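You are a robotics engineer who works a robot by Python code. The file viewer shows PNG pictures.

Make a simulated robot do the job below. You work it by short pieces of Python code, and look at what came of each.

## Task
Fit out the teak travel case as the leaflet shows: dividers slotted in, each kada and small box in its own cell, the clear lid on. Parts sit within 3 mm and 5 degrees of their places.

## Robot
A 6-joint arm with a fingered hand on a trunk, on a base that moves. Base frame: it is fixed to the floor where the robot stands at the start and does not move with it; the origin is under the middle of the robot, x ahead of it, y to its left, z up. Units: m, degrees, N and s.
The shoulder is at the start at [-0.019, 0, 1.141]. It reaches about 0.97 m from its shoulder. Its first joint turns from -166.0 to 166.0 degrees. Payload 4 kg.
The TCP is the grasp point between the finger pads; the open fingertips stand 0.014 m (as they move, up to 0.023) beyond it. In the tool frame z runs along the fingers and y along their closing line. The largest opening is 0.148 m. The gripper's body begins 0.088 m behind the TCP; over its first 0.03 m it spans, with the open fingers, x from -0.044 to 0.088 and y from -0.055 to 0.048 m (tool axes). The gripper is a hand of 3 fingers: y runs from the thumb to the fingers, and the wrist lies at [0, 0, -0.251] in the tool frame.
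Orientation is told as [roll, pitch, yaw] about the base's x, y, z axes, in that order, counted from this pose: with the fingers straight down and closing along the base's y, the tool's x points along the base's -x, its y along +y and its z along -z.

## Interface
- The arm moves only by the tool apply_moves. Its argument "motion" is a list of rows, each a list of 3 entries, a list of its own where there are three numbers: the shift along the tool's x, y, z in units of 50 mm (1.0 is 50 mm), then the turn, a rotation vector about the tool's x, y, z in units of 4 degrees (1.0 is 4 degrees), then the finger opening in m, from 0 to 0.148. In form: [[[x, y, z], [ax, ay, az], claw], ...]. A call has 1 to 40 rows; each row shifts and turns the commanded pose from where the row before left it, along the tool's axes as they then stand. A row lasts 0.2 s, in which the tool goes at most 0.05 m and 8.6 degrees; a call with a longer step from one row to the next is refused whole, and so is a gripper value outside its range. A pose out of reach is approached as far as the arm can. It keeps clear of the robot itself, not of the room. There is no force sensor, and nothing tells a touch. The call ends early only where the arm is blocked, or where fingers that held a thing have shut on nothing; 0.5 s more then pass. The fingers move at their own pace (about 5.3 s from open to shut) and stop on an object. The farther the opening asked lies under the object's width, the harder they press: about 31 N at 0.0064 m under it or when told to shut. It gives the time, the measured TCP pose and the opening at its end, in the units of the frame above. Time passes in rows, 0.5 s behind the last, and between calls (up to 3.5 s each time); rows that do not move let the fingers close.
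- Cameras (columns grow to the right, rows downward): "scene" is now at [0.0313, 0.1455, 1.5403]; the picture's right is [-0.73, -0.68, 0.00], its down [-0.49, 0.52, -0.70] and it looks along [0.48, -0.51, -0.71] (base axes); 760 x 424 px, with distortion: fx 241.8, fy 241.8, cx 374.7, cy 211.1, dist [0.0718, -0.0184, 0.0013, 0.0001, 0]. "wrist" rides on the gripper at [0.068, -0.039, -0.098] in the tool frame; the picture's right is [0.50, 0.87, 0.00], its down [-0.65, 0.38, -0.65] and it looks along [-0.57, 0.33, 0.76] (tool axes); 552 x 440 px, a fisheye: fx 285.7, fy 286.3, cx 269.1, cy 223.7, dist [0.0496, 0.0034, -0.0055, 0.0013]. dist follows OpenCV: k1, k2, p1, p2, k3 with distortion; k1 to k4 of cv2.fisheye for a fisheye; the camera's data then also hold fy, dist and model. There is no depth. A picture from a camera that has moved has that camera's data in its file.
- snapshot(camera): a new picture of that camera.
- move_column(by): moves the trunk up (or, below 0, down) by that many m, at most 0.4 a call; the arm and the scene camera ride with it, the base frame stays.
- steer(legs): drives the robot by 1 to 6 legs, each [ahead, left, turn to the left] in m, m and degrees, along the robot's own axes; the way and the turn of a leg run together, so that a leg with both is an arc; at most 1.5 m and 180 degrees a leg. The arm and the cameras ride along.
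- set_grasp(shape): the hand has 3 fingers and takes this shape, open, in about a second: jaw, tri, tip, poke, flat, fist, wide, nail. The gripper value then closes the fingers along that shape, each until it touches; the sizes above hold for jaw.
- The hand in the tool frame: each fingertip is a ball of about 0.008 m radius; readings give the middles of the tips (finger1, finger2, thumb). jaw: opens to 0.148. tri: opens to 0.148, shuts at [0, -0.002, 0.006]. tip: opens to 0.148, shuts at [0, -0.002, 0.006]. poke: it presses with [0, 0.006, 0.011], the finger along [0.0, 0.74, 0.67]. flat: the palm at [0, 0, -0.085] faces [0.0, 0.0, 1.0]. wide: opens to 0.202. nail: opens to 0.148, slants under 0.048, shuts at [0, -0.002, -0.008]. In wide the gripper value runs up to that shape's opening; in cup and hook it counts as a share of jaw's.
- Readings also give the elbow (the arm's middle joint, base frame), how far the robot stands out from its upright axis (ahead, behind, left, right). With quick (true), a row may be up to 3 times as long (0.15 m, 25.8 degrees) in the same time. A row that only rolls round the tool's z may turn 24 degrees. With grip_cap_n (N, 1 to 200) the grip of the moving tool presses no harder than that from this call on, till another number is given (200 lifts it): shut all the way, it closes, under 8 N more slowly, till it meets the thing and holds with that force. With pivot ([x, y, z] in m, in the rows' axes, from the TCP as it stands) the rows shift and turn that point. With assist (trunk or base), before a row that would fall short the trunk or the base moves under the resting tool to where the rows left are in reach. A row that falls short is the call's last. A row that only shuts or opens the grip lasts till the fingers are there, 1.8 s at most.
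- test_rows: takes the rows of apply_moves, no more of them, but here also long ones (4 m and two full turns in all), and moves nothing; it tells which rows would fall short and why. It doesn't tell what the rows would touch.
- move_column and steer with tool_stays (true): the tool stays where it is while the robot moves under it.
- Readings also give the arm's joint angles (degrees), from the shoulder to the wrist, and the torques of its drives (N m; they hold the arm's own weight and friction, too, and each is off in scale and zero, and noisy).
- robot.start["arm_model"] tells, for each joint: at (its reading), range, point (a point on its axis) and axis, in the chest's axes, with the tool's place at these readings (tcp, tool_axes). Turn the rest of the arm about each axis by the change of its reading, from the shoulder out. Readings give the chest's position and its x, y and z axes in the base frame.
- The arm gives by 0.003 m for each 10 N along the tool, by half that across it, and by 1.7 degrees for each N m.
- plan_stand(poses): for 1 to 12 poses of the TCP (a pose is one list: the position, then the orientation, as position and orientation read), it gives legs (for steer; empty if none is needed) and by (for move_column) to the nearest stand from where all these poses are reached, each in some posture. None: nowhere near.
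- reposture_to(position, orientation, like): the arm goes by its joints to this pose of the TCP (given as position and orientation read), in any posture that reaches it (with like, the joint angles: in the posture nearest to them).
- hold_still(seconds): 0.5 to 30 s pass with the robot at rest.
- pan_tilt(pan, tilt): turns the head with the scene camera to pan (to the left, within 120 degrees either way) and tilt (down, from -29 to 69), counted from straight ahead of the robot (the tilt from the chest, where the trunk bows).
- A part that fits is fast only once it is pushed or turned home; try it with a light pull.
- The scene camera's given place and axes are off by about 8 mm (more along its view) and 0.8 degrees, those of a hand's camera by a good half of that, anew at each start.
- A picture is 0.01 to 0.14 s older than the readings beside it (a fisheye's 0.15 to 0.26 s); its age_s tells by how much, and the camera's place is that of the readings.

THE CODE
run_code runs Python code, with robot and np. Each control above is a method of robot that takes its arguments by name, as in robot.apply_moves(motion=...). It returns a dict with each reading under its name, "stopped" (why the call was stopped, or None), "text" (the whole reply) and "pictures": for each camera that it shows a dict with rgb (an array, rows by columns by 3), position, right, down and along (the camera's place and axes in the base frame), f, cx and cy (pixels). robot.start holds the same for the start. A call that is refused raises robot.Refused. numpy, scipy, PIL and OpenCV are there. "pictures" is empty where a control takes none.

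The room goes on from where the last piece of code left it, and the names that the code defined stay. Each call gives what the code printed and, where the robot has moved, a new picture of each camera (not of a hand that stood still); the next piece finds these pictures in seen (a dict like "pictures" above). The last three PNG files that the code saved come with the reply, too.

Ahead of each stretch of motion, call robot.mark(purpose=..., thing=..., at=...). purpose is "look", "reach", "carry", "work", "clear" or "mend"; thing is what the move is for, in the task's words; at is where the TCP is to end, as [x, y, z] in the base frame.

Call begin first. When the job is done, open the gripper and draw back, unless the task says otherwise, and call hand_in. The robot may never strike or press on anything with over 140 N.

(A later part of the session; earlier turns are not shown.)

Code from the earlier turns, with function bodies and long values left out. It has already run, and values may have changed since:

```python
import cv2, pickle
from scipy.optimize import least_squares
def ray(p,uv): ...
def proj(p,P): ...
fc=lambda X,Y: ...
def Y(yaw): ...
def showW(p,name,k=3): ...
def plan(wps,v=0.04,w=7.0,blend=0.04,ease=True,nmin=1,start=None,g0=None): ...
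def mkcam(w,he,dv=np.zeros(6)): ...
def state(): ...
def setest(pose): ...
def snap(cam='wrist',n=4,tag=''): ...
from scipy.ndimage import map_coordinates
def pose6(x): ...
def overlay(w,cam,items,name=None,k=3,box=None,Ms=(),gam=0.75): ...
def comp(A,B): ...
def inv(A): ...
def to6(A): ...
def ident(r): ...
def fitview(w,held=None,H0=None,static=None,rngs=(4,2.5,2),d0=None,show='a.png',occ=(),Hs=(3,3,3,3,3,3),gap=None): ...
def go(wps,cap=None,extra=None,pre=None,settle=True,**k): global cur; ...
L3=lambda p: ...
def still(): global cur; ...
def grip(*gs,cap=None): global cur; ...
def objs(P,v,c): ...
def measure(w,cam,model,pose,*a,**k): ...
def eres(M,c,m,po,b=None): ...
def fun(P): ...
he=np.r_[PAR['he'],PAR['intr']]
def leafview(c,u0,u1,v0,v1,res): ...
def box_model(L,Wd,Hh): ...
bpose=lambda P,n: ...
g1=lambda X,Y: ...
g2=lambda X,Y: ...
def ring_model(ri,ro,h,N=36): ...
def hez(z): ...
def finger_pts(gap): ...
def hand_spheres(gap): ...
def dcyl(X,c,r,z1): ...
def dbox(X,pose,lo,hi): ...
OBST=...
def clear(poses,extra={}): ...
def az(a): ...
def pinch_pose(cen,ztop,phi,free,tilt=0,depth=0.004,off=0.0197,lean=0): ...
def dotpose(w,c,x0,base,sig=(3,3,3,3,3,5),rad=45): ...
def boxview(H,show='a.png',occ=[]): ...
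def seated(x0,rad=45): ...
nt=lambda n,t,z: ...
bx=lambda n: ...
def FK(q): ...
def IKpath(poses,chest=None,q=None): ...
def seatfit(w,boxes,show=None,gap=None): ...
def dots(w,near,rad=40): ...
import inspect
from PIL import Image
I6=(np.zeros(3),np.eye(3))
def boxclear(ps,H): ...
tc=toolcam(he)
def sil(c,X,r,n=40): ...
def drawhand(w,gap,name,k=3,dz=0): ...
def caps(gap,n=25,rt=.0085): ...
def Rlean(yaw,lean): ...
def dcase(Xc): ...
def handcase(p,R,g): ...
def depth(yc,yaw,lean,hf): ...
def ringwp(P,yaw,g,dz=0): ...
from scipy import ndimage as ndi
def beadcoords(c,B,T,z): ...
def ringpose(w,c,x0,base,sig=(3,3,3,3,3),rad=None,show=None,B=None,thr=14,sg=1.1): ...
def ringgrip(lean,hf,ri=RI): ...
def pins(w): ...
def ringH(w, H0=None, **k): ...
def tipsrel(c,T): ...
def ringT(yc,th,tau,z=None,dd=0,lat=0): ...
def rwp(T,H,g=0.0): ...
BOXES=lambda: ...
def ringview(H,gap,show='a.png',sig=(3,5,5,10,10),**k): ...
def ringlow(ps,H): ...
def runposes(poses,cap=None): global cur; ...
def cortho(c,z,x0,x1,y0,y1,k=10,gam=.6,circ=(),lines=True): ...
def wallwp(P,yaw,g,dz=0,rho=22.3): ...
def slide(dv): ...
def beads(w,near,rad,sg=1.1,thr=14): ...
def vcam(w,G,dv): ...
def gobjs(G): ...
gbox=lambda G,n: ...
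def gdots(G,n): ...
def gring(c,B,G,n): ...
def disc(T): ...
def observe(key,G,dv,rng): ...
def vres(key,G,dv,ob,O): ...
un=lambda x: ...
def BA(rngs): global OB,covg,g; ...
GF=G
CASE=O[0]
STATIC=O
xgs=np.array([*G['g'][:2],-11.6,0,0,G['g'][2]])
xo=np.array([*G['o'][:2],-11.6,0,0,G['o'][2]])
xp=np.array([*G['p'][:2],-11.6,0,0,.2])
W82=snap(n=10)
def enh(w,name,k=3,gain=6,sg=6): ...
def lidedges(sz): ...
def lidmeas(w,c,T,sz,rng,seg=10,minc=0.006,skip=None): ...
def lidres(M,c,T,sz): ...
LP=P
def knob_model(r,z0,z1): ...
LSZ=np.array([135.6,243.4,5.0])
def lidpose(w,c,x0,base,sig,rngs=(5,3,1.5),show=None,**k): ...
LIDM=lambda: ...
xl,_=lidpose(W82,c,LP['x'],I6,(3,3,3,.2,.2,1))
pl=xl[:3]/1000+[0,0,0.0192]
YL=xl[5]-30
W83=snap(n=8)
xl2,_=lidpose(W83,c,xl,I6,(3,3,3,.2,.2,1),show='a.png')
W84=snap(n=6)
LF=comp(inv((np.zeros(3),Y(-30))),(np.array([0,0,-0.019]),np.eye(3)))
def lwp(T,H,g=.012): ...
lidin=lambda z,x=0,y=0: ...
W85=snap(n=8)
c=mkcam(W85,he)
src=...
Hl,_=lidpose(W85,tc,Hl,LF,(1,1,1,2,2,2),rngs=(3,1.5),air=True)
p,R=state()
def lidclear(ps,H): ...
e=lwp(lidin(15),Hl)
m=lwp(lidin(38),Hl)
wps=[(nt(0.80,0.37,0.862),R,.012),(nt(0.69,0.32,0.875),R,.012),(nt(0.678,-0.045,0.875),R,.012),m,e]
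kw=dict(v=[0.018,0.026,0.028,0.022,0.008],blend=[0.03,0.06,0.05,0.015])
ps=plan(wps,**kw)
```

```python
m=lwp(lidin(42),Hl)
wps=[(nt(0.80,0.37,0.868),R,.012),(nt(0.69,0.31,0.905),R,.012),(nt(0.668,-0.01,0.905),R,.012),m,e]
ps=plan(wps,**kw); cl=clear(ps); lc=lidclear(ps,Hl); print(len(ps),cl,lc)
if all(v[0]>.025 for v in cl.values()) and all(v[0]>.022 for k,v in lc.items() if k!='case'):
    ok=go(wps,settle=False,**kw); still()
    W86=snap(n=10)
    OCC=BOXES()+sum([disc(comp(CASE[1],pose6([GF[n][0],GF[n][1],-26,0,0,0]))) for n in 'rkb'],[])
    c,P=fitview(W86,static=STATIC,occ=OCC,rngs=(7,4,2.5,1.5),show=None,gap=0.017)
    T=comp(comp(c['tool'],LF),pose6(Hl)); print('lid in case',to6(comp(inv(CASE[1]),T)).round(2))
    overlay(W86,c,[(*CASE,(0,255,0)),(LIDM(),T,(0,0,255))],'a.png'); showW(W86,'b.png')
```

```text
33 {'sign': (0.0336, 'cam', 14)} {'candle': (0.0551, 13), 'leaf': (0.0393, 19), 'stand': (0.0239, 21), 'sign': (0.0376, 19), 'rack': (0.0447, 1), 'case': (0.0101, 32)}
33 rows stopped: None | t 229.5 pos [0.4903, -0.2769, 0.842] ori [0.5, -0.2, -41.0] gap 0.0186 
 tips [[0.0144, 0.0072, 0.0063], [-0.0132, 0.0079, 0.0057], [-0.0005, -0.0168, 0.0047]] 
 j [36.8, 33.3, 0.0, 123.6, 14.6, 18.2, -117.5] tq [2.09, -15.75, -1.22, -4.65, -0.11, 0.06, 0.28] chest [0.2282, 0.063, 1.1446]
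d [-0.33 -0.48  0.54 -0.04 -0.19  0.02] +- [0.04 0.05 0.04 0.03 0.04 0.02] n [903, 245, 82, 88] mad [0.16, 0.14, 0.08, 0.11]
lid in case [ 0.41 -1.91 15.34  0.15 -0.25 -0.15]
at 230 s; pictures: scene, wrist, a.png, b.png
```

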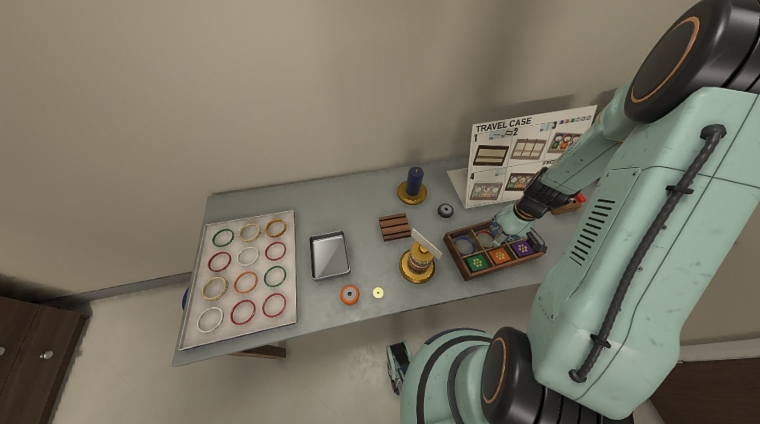

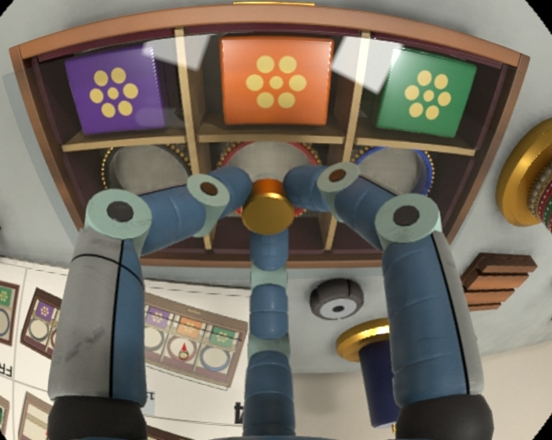

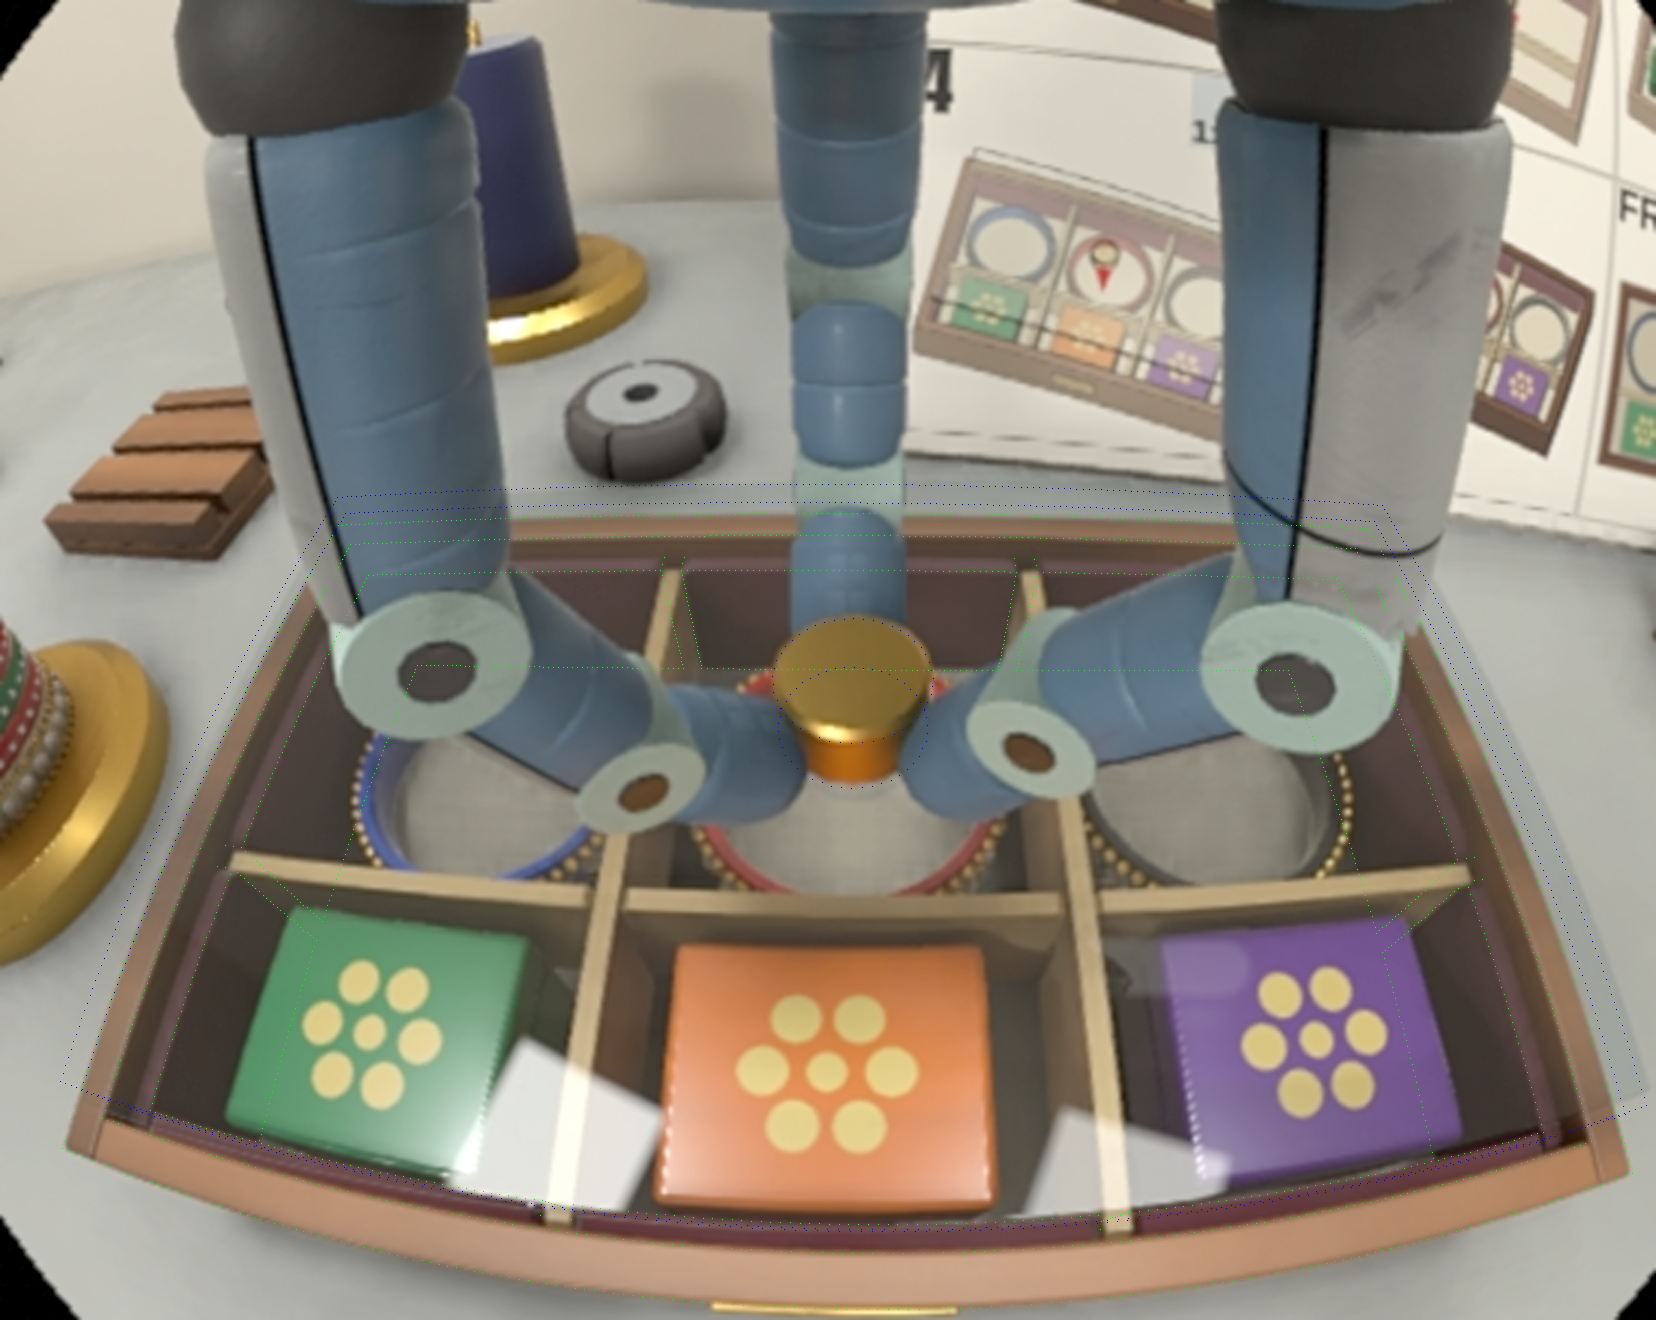

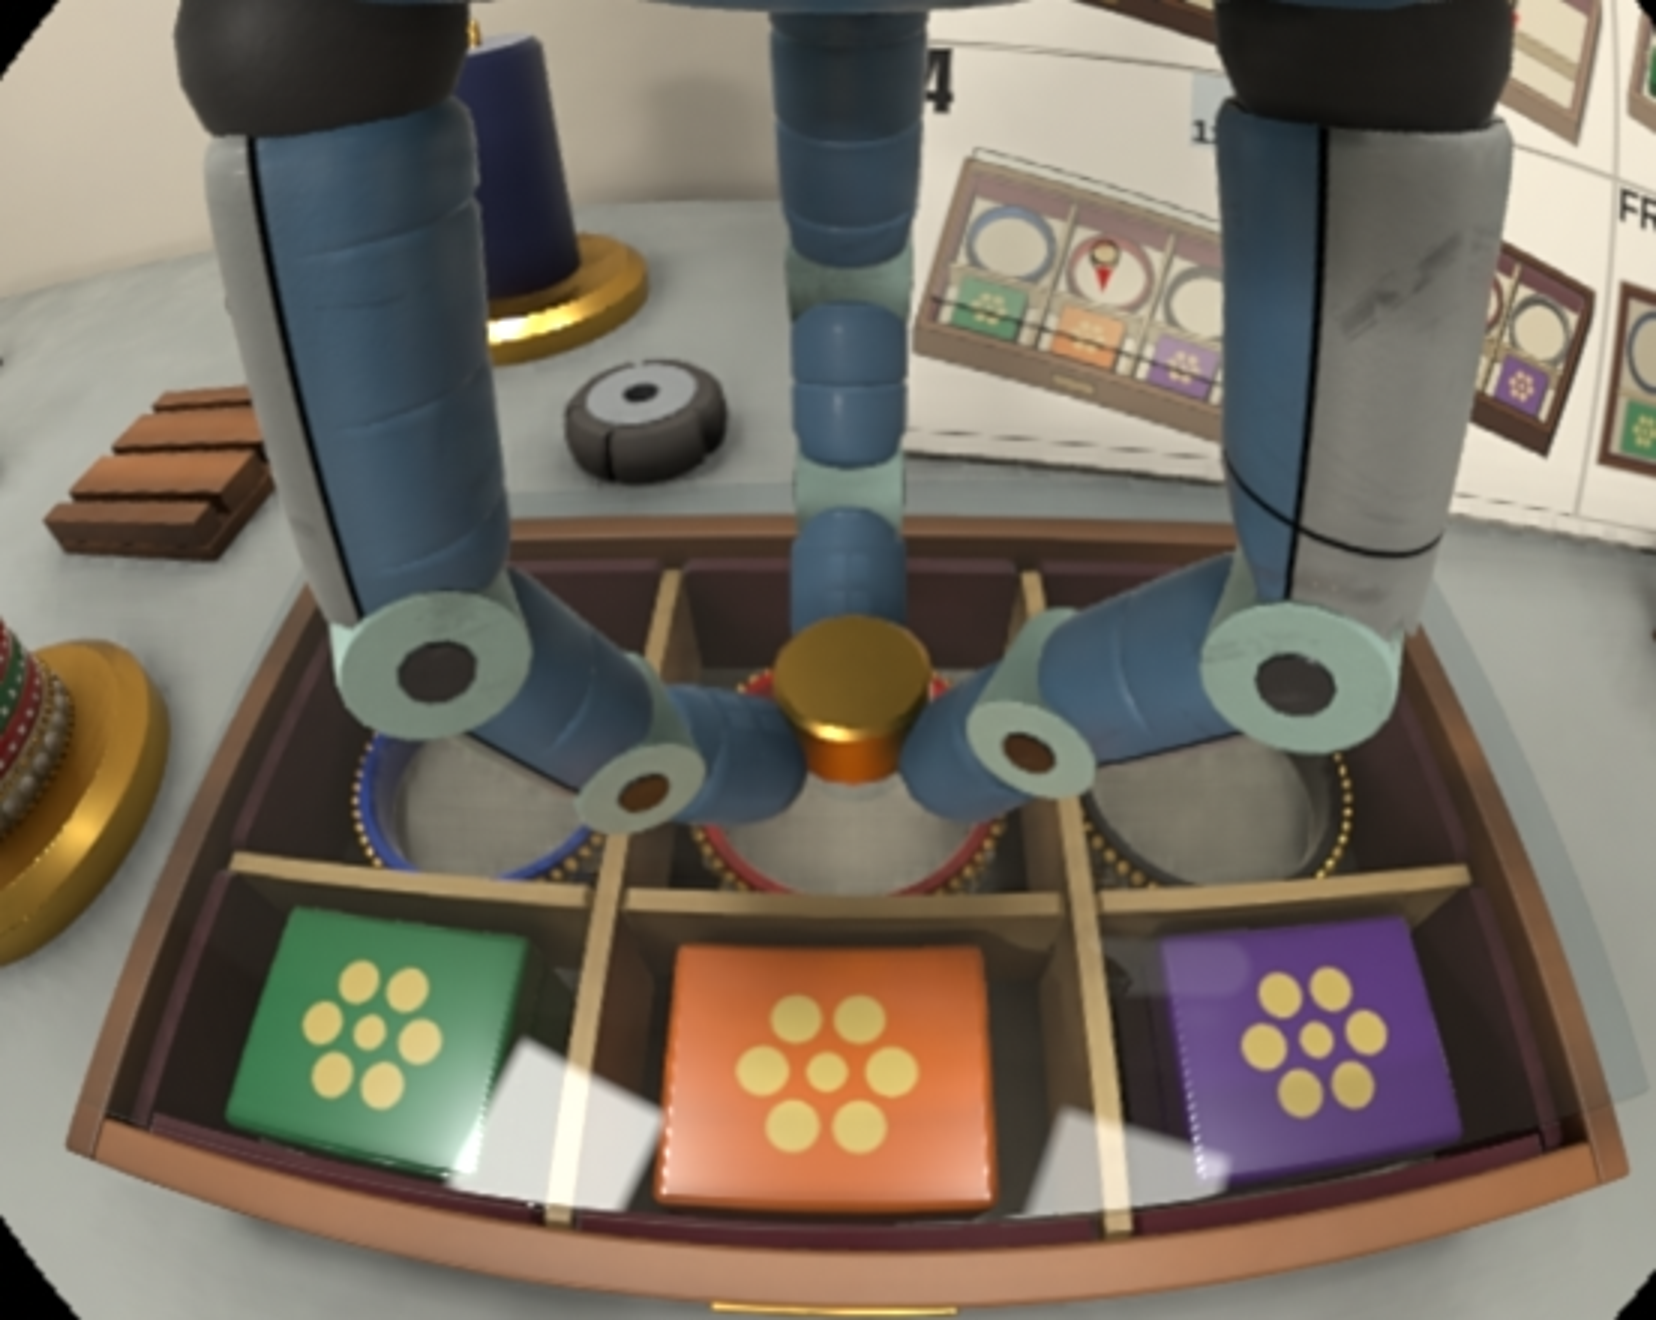

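```python
def lidmeas2(w,c,T,sz,rng,seg=10,minc=0.004,which=(0,2,3),extra=None):
    im=w['rgb'].astype(np.float32)+8; L=np.log(im[...,0])-np.log((im[...,1]+im[...,2])/2); L2=np.log(im[...,0]*.6+im[...,1]*.4); out=[]; E=lidedges(sz)
    W=lambda X:X/1000@T[1].T+T[0]; s=np.arange(-rng-2,rng+2.01,.25)
    for i in which:
        a,b,n=E[i]; a,b,n=np.array(a),np.array(b),np.r_[n,0]; N=int(np.linalg.norm(b-a)/seg)
        for k in range(N):
            t=(k+np.linspace(.1,.9,9))/N; X=a+t[:,None]*(b-a); uv=proj(c,W(X))
            if uv.min()<6 or uv[:,0].max()>545: continue
            d=uv[-1]-uv[0]; nn=np.array([-d[1],d[0]])/np.linalg.norm(d)
            if (proj(c,W(X[4]+n))[0]-uv[4])@nn<0: nn=-nn
            P=uv[:,None]+s[None,:,None]*nn
            if w['mask'][P[...,1].round().astype(int).clip(0,439),P[...,0].round().astype(int).clip(0,551)].any(): continue
            pr=map_coordinates(L if i==2 else L2,[P[...,1],P[...,0]],order=3).mean(0)
            g_=ndi.gaussian_filter1d(pr,4 if i==2 else 2.5,order=1)*4; j=8+g_[8:-8].argmax()
            if g_[j]<minc or j==8 or j==len(s)-9: continue
            x=s[j]+.25*(g_[j-1]-g_[j+1])/(2*(g_[j-1]-2*g_[j]+g_[j+1]))
            out.append([i,t[4],*(uv[4]+x*nn),*nn,g_[j],0,1])
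    return np.array(out)
def nearres(T,pts):
    D=ray(tc,pts)@T[1]; o=(tc['position']-T[0])@T[1]*1000; X=o+D*((-2-o[2])/D[:,2])[:,None]; return X[:,0]+LSZ[0]/2
NP=np.array([fc(1640,1090),fc(450,1188),fc(618,1211),fc(1030,1216),fc(1222,1190)]).reshape(-1,2)
x0=Hl.copy(); x=Hl+[0,0,0,0,0,1.0]
for rng in (4,2.5,1.5):
    M=lidmeas2(W86,tc,comp(LF,pose6(x)),LSZ,rng)
    o=least_squares(lambda x:np.r_[ident((x-x0)/np.array([.4,.4,.4,1,1,2])),lidres(M,tc,comp(LF,pose6(x)),LSZ)/.25,nearres(comp(LF,pose6(x)),NP)/.4],x,loss='soft_l1'); x=o.x
print(np.bincount(M[:,0].astype(int)),x.round(2),np.sqrt(np.diag(np.linalg.inv(o.jac.T@o.jac))).round(2),nearres(comp(LF,pose6(x)),NP).round(2),lidres(M,tc,comp(LF,pose6(x)),LSZ).round(1))
Hl2=x; T=comp(comp(c['tool'],LF),pose6(Hl2)); print('lid in case',to6(comp(inv(CASE[1]),T)).round(2))
overlay(W86,c,[(LIDM(),T,(0,0,255))],'a.png',Ms=[M])
for x0_ in (xgs,xo,xp):
    x0_=np.array(x0_); x0_[2]=-11.2; dotpose(W86,c,x0_,CASE[1],sig=(5,5,.15,.1,.1,8),rad=35)
```

```text
[4 0 0 7] [-0.13 -0.68  0.83 -1.23 -0.1  -0.01] [0.23 0.41 0.28 0.19 0.19 0.2 ] [0.9  0.07 0.09 0.38 1.1 ] [ 0.1  0.2 -0.1  0.   0.2  0.1  0.  -0.  -0.1 -0.1 -0.2]
lid in case [ 1.12 -2.12 15.07 -0.87 -0.7   0.34]
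dots 7 res px 0.15 pose [-41.87  80.68 -11.36  -0.01   0.    -1.3 ] +- [0.06 0.14 0.23 0.1  0.1  0.16]
dots 7 res px 0.11000000000000001 pose [-41.49   1.76 -11.19   0.    -0.01 180.54] +- [0.04 0.02 0.14 0.1  0.1  0.13]
dots 7 res px 0.18 pose [-40.78 -80.64 -11.26   0.01  -0.     0.17] +- [0.04 0.09 0.15 0.1  0.1  0.15]
at 230 s; pictures: a.png
```

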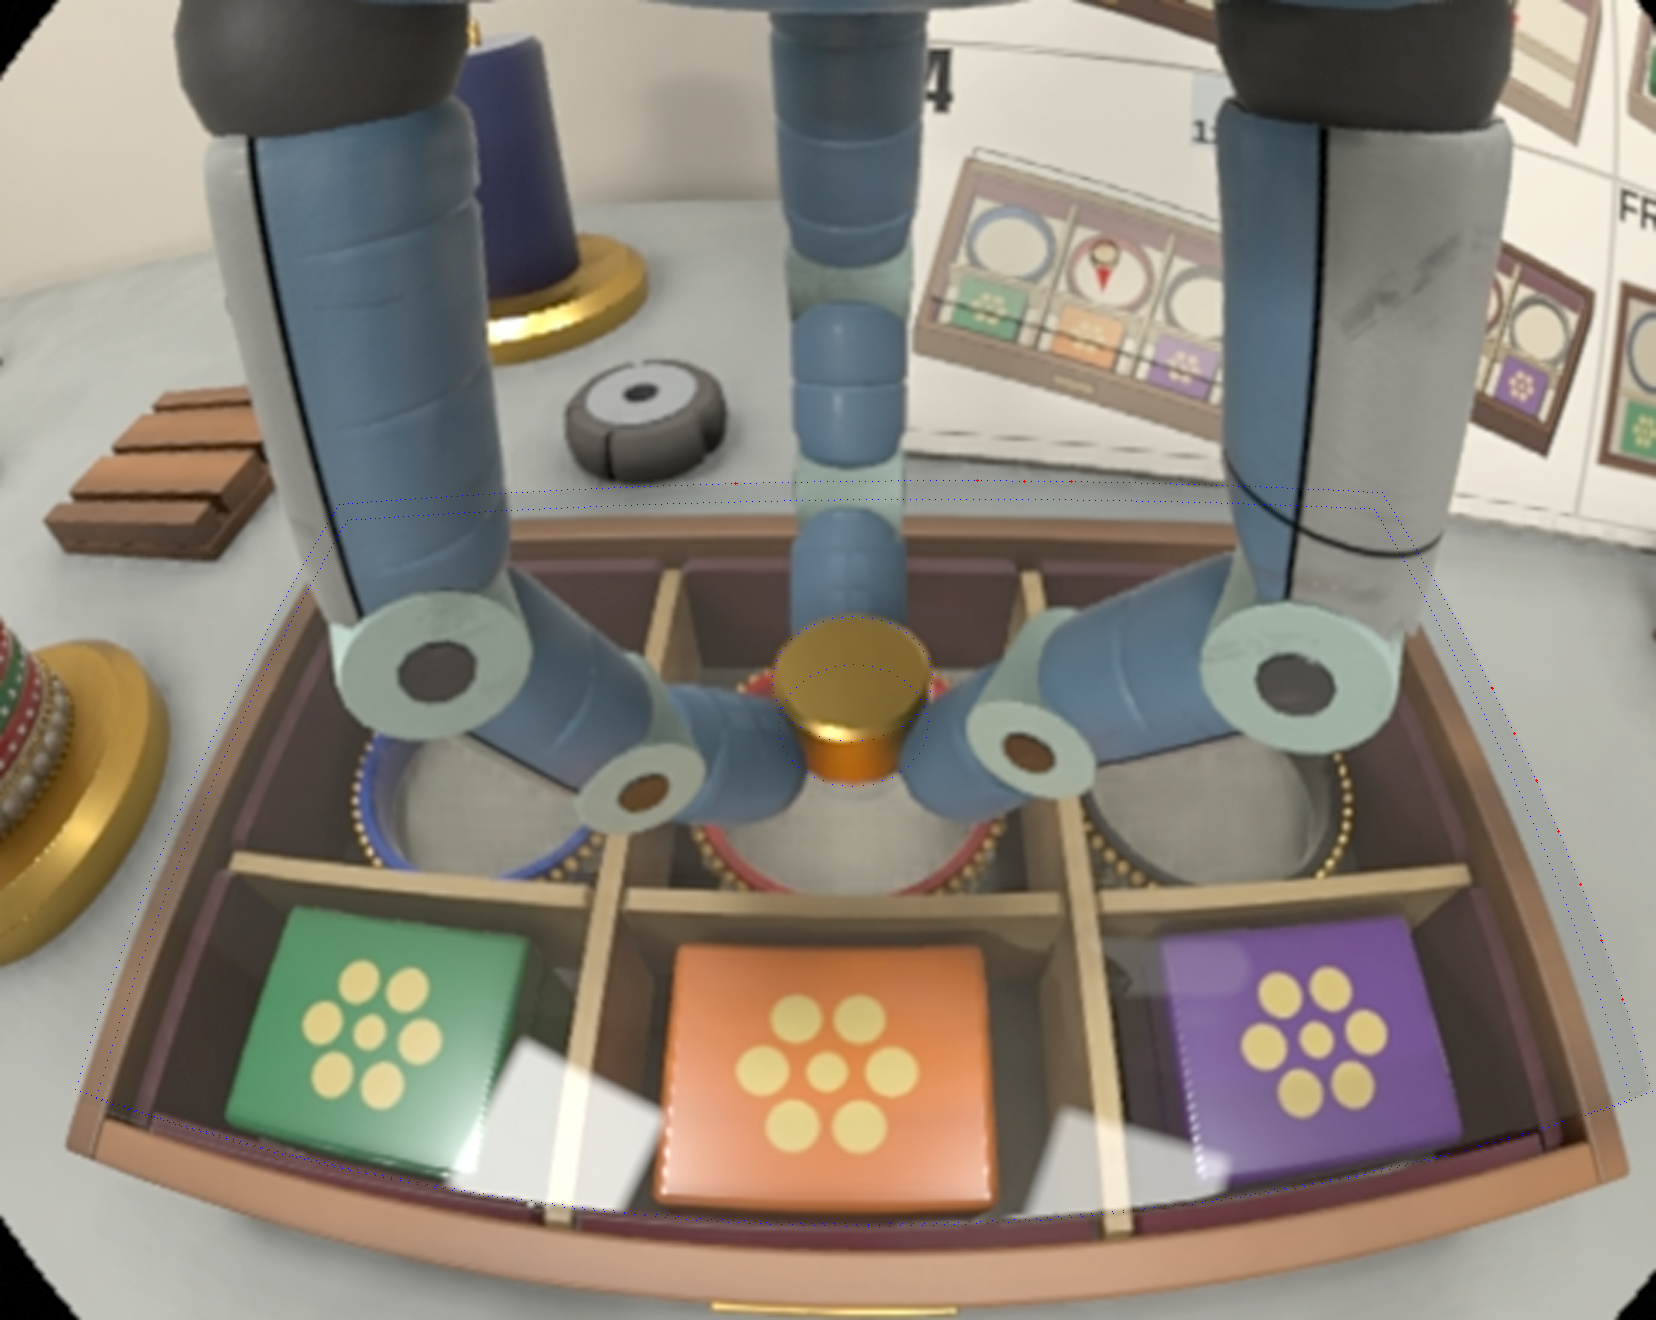

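```python
w=snap(n=20); W86['rgb']=w['rgb']; 
def strips(w,T,name,cam=None):
    cam=cam or tc; rows=[]
    a,b=LSZ[0]/2,LSZ[1]/2
    for (p0,p1,n,z) in (((-a,b+4),(-a,-b-4),(-1,0),-2),((a,b+4),(a,-b-4),(1,0),0),((-a-4,b),(a,b),(0,1),0),((-a-4,-b),(a,-b),(0,-1),0)):
        t=np.linspace(0,1,1500); s=np.linspace(-8,8,241)
        X=np.array(p0)+t[None,:,None]*(np.array(p1)-p0)+s[:,None,None]*np.array(n); X=np.dstack([X,np.full(X.shape[:2],z)])
        uv=proj(cam,X.reshape(-1,3)/1000@T[1].T+T[0]).reshape(241,1500,2).astype(np.float32)
        o=cv2.remap(w['rgb'],uv[...,0],uv[...,1],cv2.INTER_CUBIC).astype(np.float32)
        o=(o/255)**.6*255 if z else np.clip((o-135)*4+135,0,255)
        o=np.ascontiguousarray(o.astype(np.uint8)); o[120,::12]=(255,0,0); o[105,::40]=o[135,::40]=(0,0,255); rows.append(o)
    Image.fromarray(np.vstack(rows)).save(name)
strips(W86,comp(LF,pose6(Hl2)),'a.png')
```

```text
at 230 s; pictures: a.png
```

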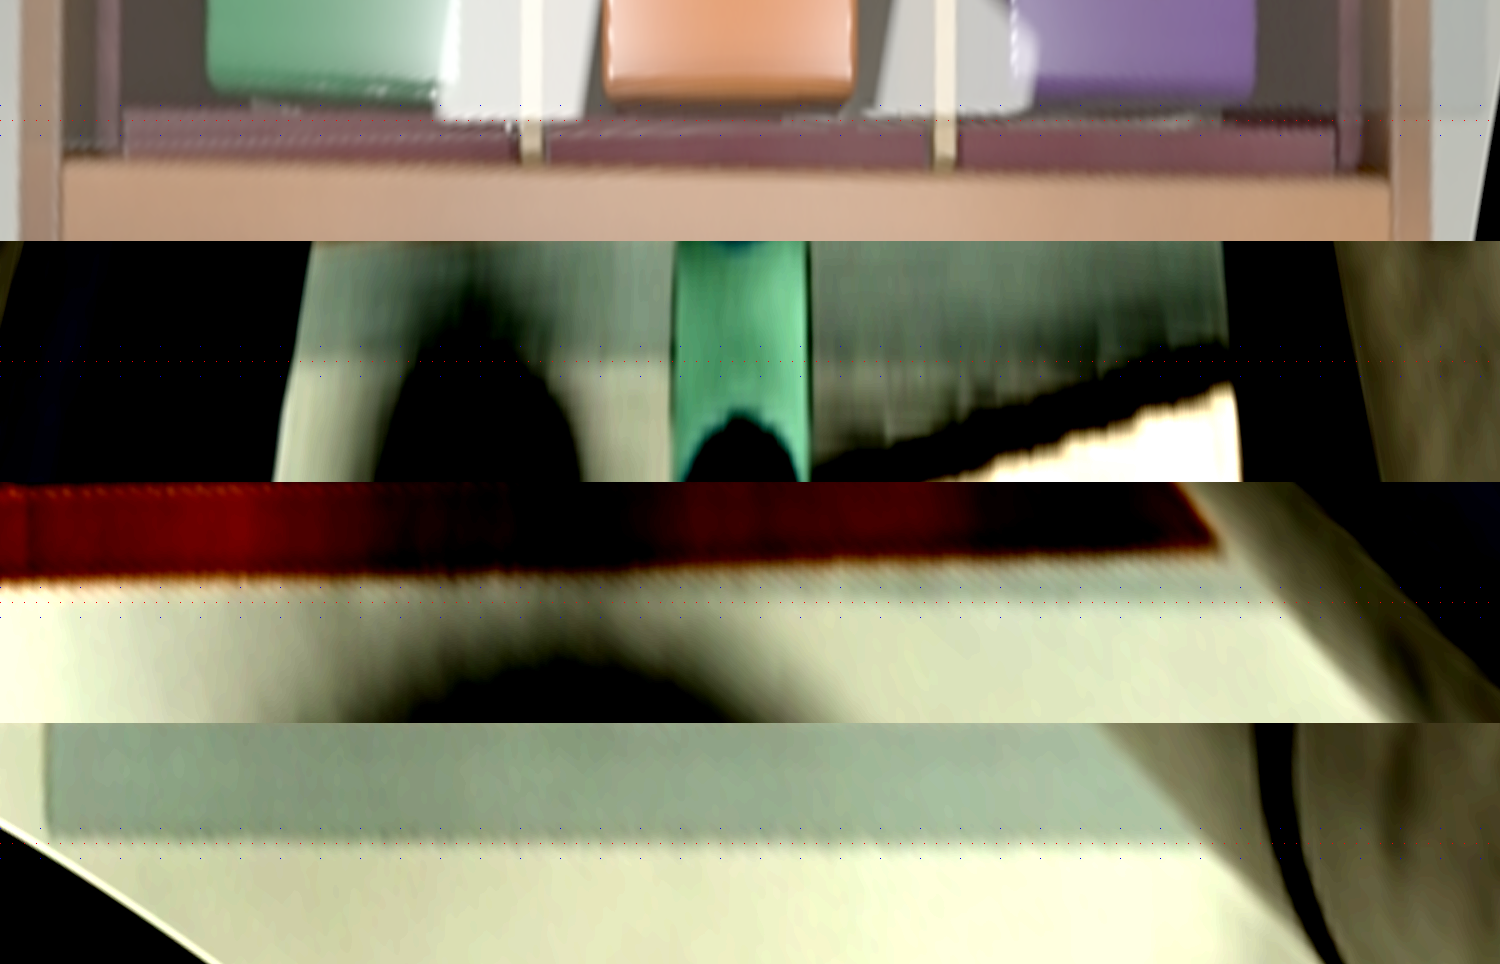

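```python
Hl2=np.array([0.0,-0.6,0.85,-1.1,-0.05,0.33]); setest(c['tool'])
robot.mark(purpose='carry',thing='clear lid',at=L3(lwp(lidin(-1.5),Hl2)[0]))
ok=go([lwp(lidin(6.5),Hl2)],settle=False,v=0.003); still()
W87=snap(n=16)
c,P=fitview(W87,static=STATIC,occ=OCC,rngs=(4,2.5,1.5),show=None,gap=0.017)
T=comp(comp(c['tool'],LF),pose6(Hl2)); print('lid in case',to6(comp(inv(CASE[1]),T)).round(2))
strips(W87,comp(LF,pose6(Hl2)),'a.png'); showW(W87,'b.png')
```

```text
5 rows stopped: None | t 231.3 pos [0.4894, -0.2736, 0.8327] ori [0.9, 0.9, -41.5] gap 0.019 
 tips [[0.0141, 0.0093, 0.0059], [-0.0132, 0.0073, 0.0048], [-0.0005, -0.0168, 0.0047]] 
 j [36.6, 34.8, 0.0, 122.9, 14.3, 18.6, -116.5] tq [1.81, -15.94, -1.05, -3.71, -0.13, 0.0, 0.23] chest [0.2282, 0.0631, 1.1446]
d [ 0.69 -0.83 -0.09 -0.09 -0.17 -0.07] +- [0.03 0.04 0.03 0.02 0.04 0.02] n [930, 254, 85, 93] mad [0.18, 0.13, 0.1, 0.1]
lid in case [-0.27  0.51  6.49  0.09  0.18  0.15]
at 232 s; pictures: scene, wrist, a.png, b.png
```

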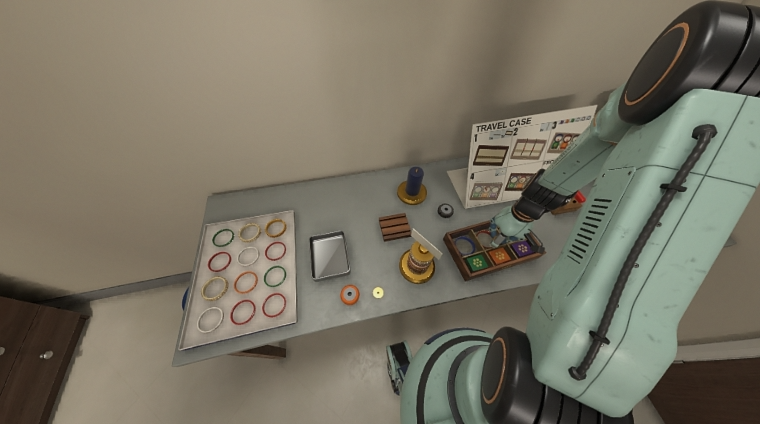

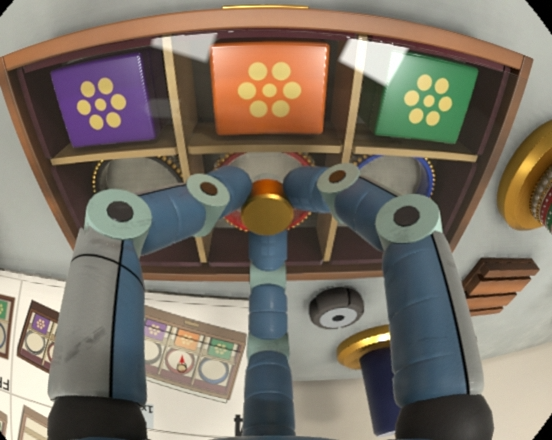

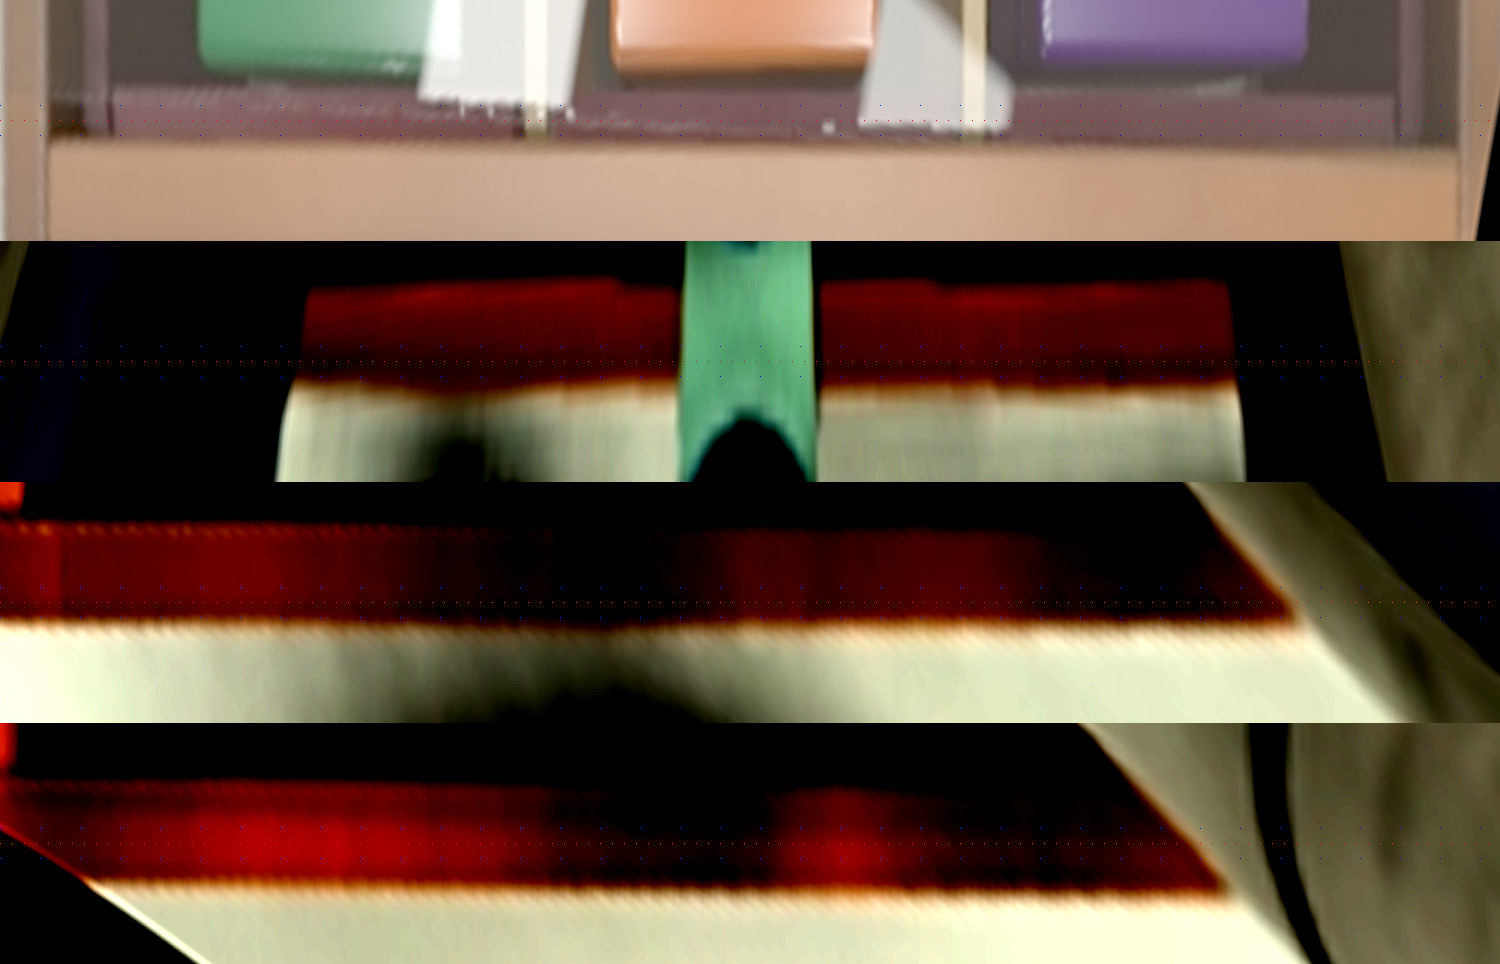

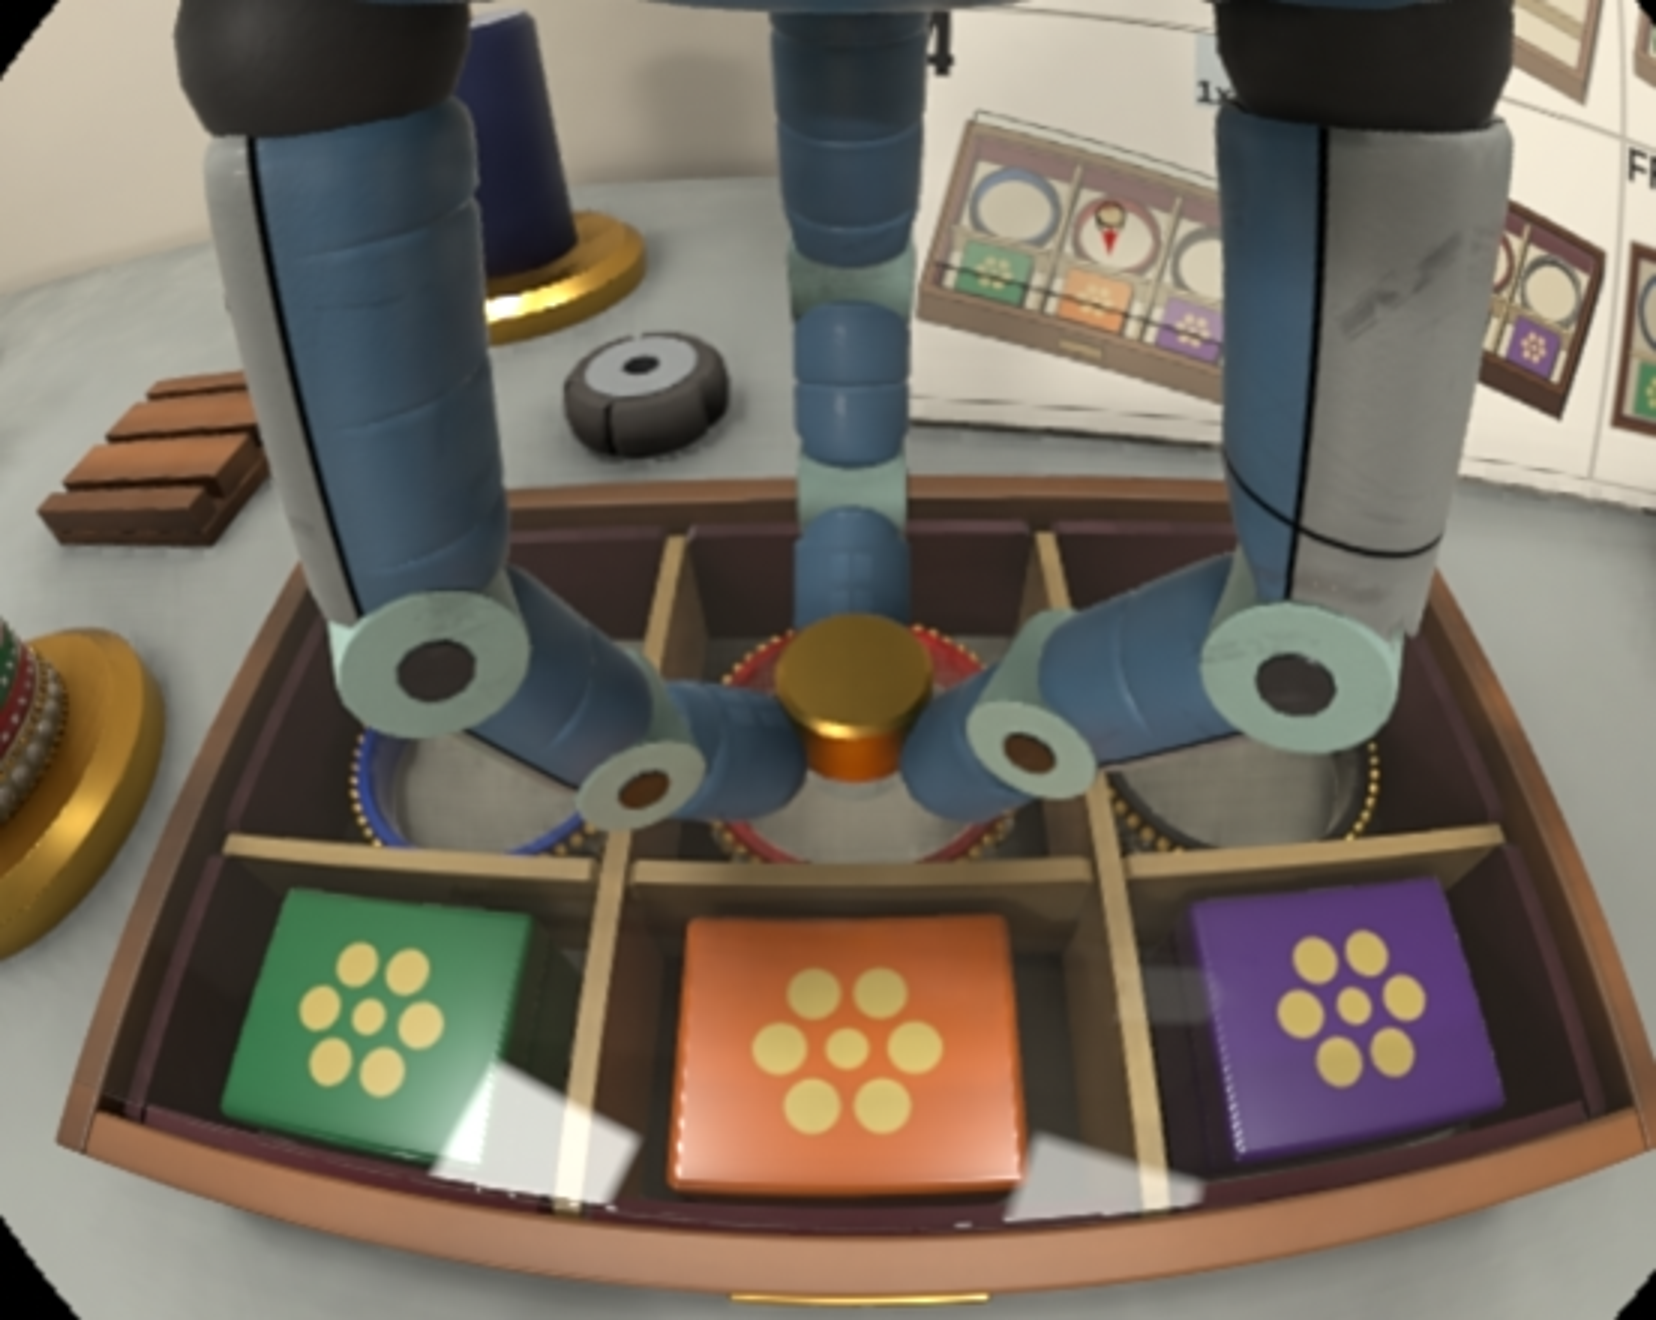

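```python
W88=snap(n=16); W88['mask']=W87['mask']
print(np.abs(W88['rgb'].astype(int)-W87['rgb']).max(), np.abs(W88['rgb'].astype(int)-W87['rgb']).mean())
def strips(w,T,name,cam=None,rng=8):
    cam=cam or tc; rows=[]
    a,b=LSZ[0]/2,LSZ[1]/2
    for (p0,p1,n,z) in (((-a,b+4),(-a,-b-4),(-1,0),-2),((a,b+4),(a,-b-4),(1,0),0),((-a-4,b),(a,b),(0,1),0),((-a-4,-b),(a,-b),(0,-1),0)):
        t=np.linspace(0,1,1500); s=np.linspace(-rng,rng,241)
        X=np.array(p0)+t[None,:,None]*(np.array(p1)-p0)+s[:,None,None]*np.array(n); X=np.dstack([X,np.full(X.shape[:2],z)])
        uv=proj(cam,X.reshape(-1,3)/1000@T[1].T+T[0]).reshape(241,1500,2).astype(np.float32)
        o=cv2.remap(w['rgb'],uv[...,0],uv[...,1],cv2.INTER_CUBIC).astype(np.float32)
        o=np.clip((o-30)*3.2,0,255) if z else np.clip((o-45)*2.6,0,255)
        o=np.ascontiguousarray(o.astype(np.uint8)); o[120,::12]=(255,255,0); k=int(120/rng); o[120-k,::40]=o[120+k,::40]=(0,255,255); rows.append(o)
    Image.fromarray(np.vstack(rows)).save(name)
Hl3=Hl2+[0.1,-0.2,0,0,0,-1.23]
strips(W88,comp(LF,pose6(Hl3)),'a.png')
```

```text
7 2.3527503293807643
at 232 s; pictures: a.png
```

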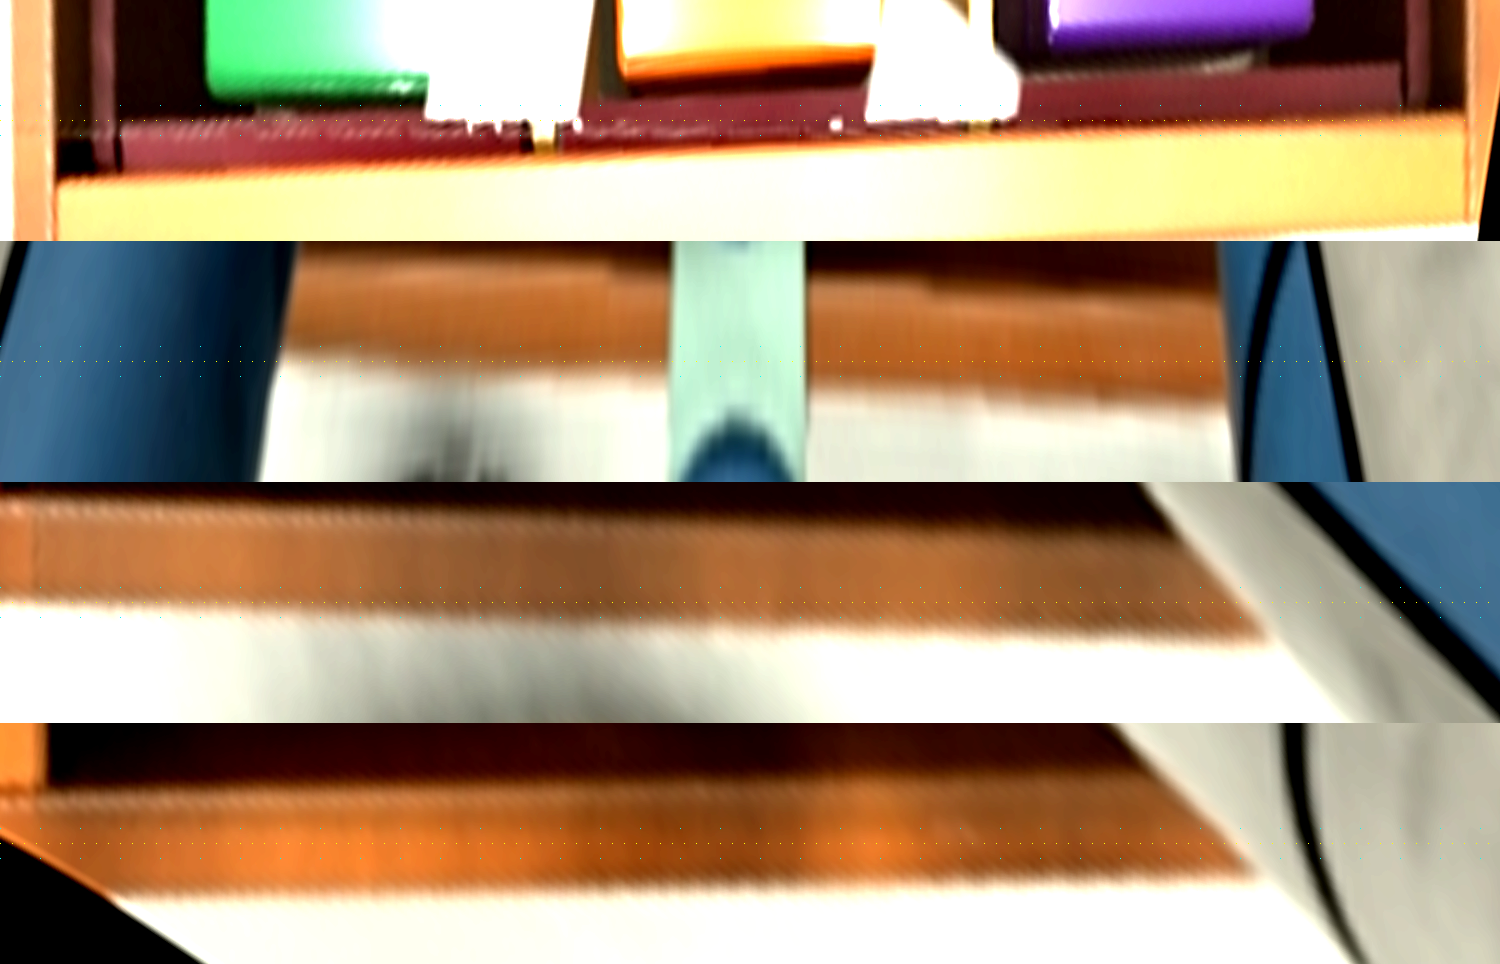

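```python
Ha=Hl3.copy(); Ha[5]=-0.55; setest(c['tool'])
runposes([lwp(lidin(z),Ha) for z in (6.3,5.8,4.8,3.2,1.4,-0.4,-1.8)]); still()
W89=snap(n=12)
c,P=fitview(W89,static=STATIC,occ=OCC,rngs=(4,2.5,1.5),show=None,gap=0.017)
T=comp(comp(c['tool'],LF),pose6(Ha)); print('lid in case',to6(comp(inv(CASE[1]),T)).round(2))
strips(W89,lidin(-1.5),'a.png',cam=c); showW(W89,'b.png')
```

```text
stopped: None | t 233.5 pos [0.4902, -0.2754, 0.826] ori [0.8, 0.8, -40.7] gap 0.0189 
 tips [[0.0136, 0.0069, 0.0062], [-0.0132, 0.0073, 0.0048], [-0.0005, -0.0168, 0.0047]] 
 j [36.5, 36.0, 0.0, 122.5, 14.9, 17.8, -117.8] tq [1.92, -14.51, -1.17, -4.34, -0.17, -0.05, 0.3] chest [0.2281, 0.0631, 1.1446]
d [-0.11  0.13 -0.28  0.01 -0.14 -0.06] +- [0.03 0.04 0.03 0.02 0.03 0.02] n [947, 261, 89, 95] mad [0.18, 0.13, 0.11, 0.09]
lid in case [ 0.15 -0.19 -1.47  0.07  0.2   0.09]
at 234 s; pictures: scene, wrist, a.png, b.png
```

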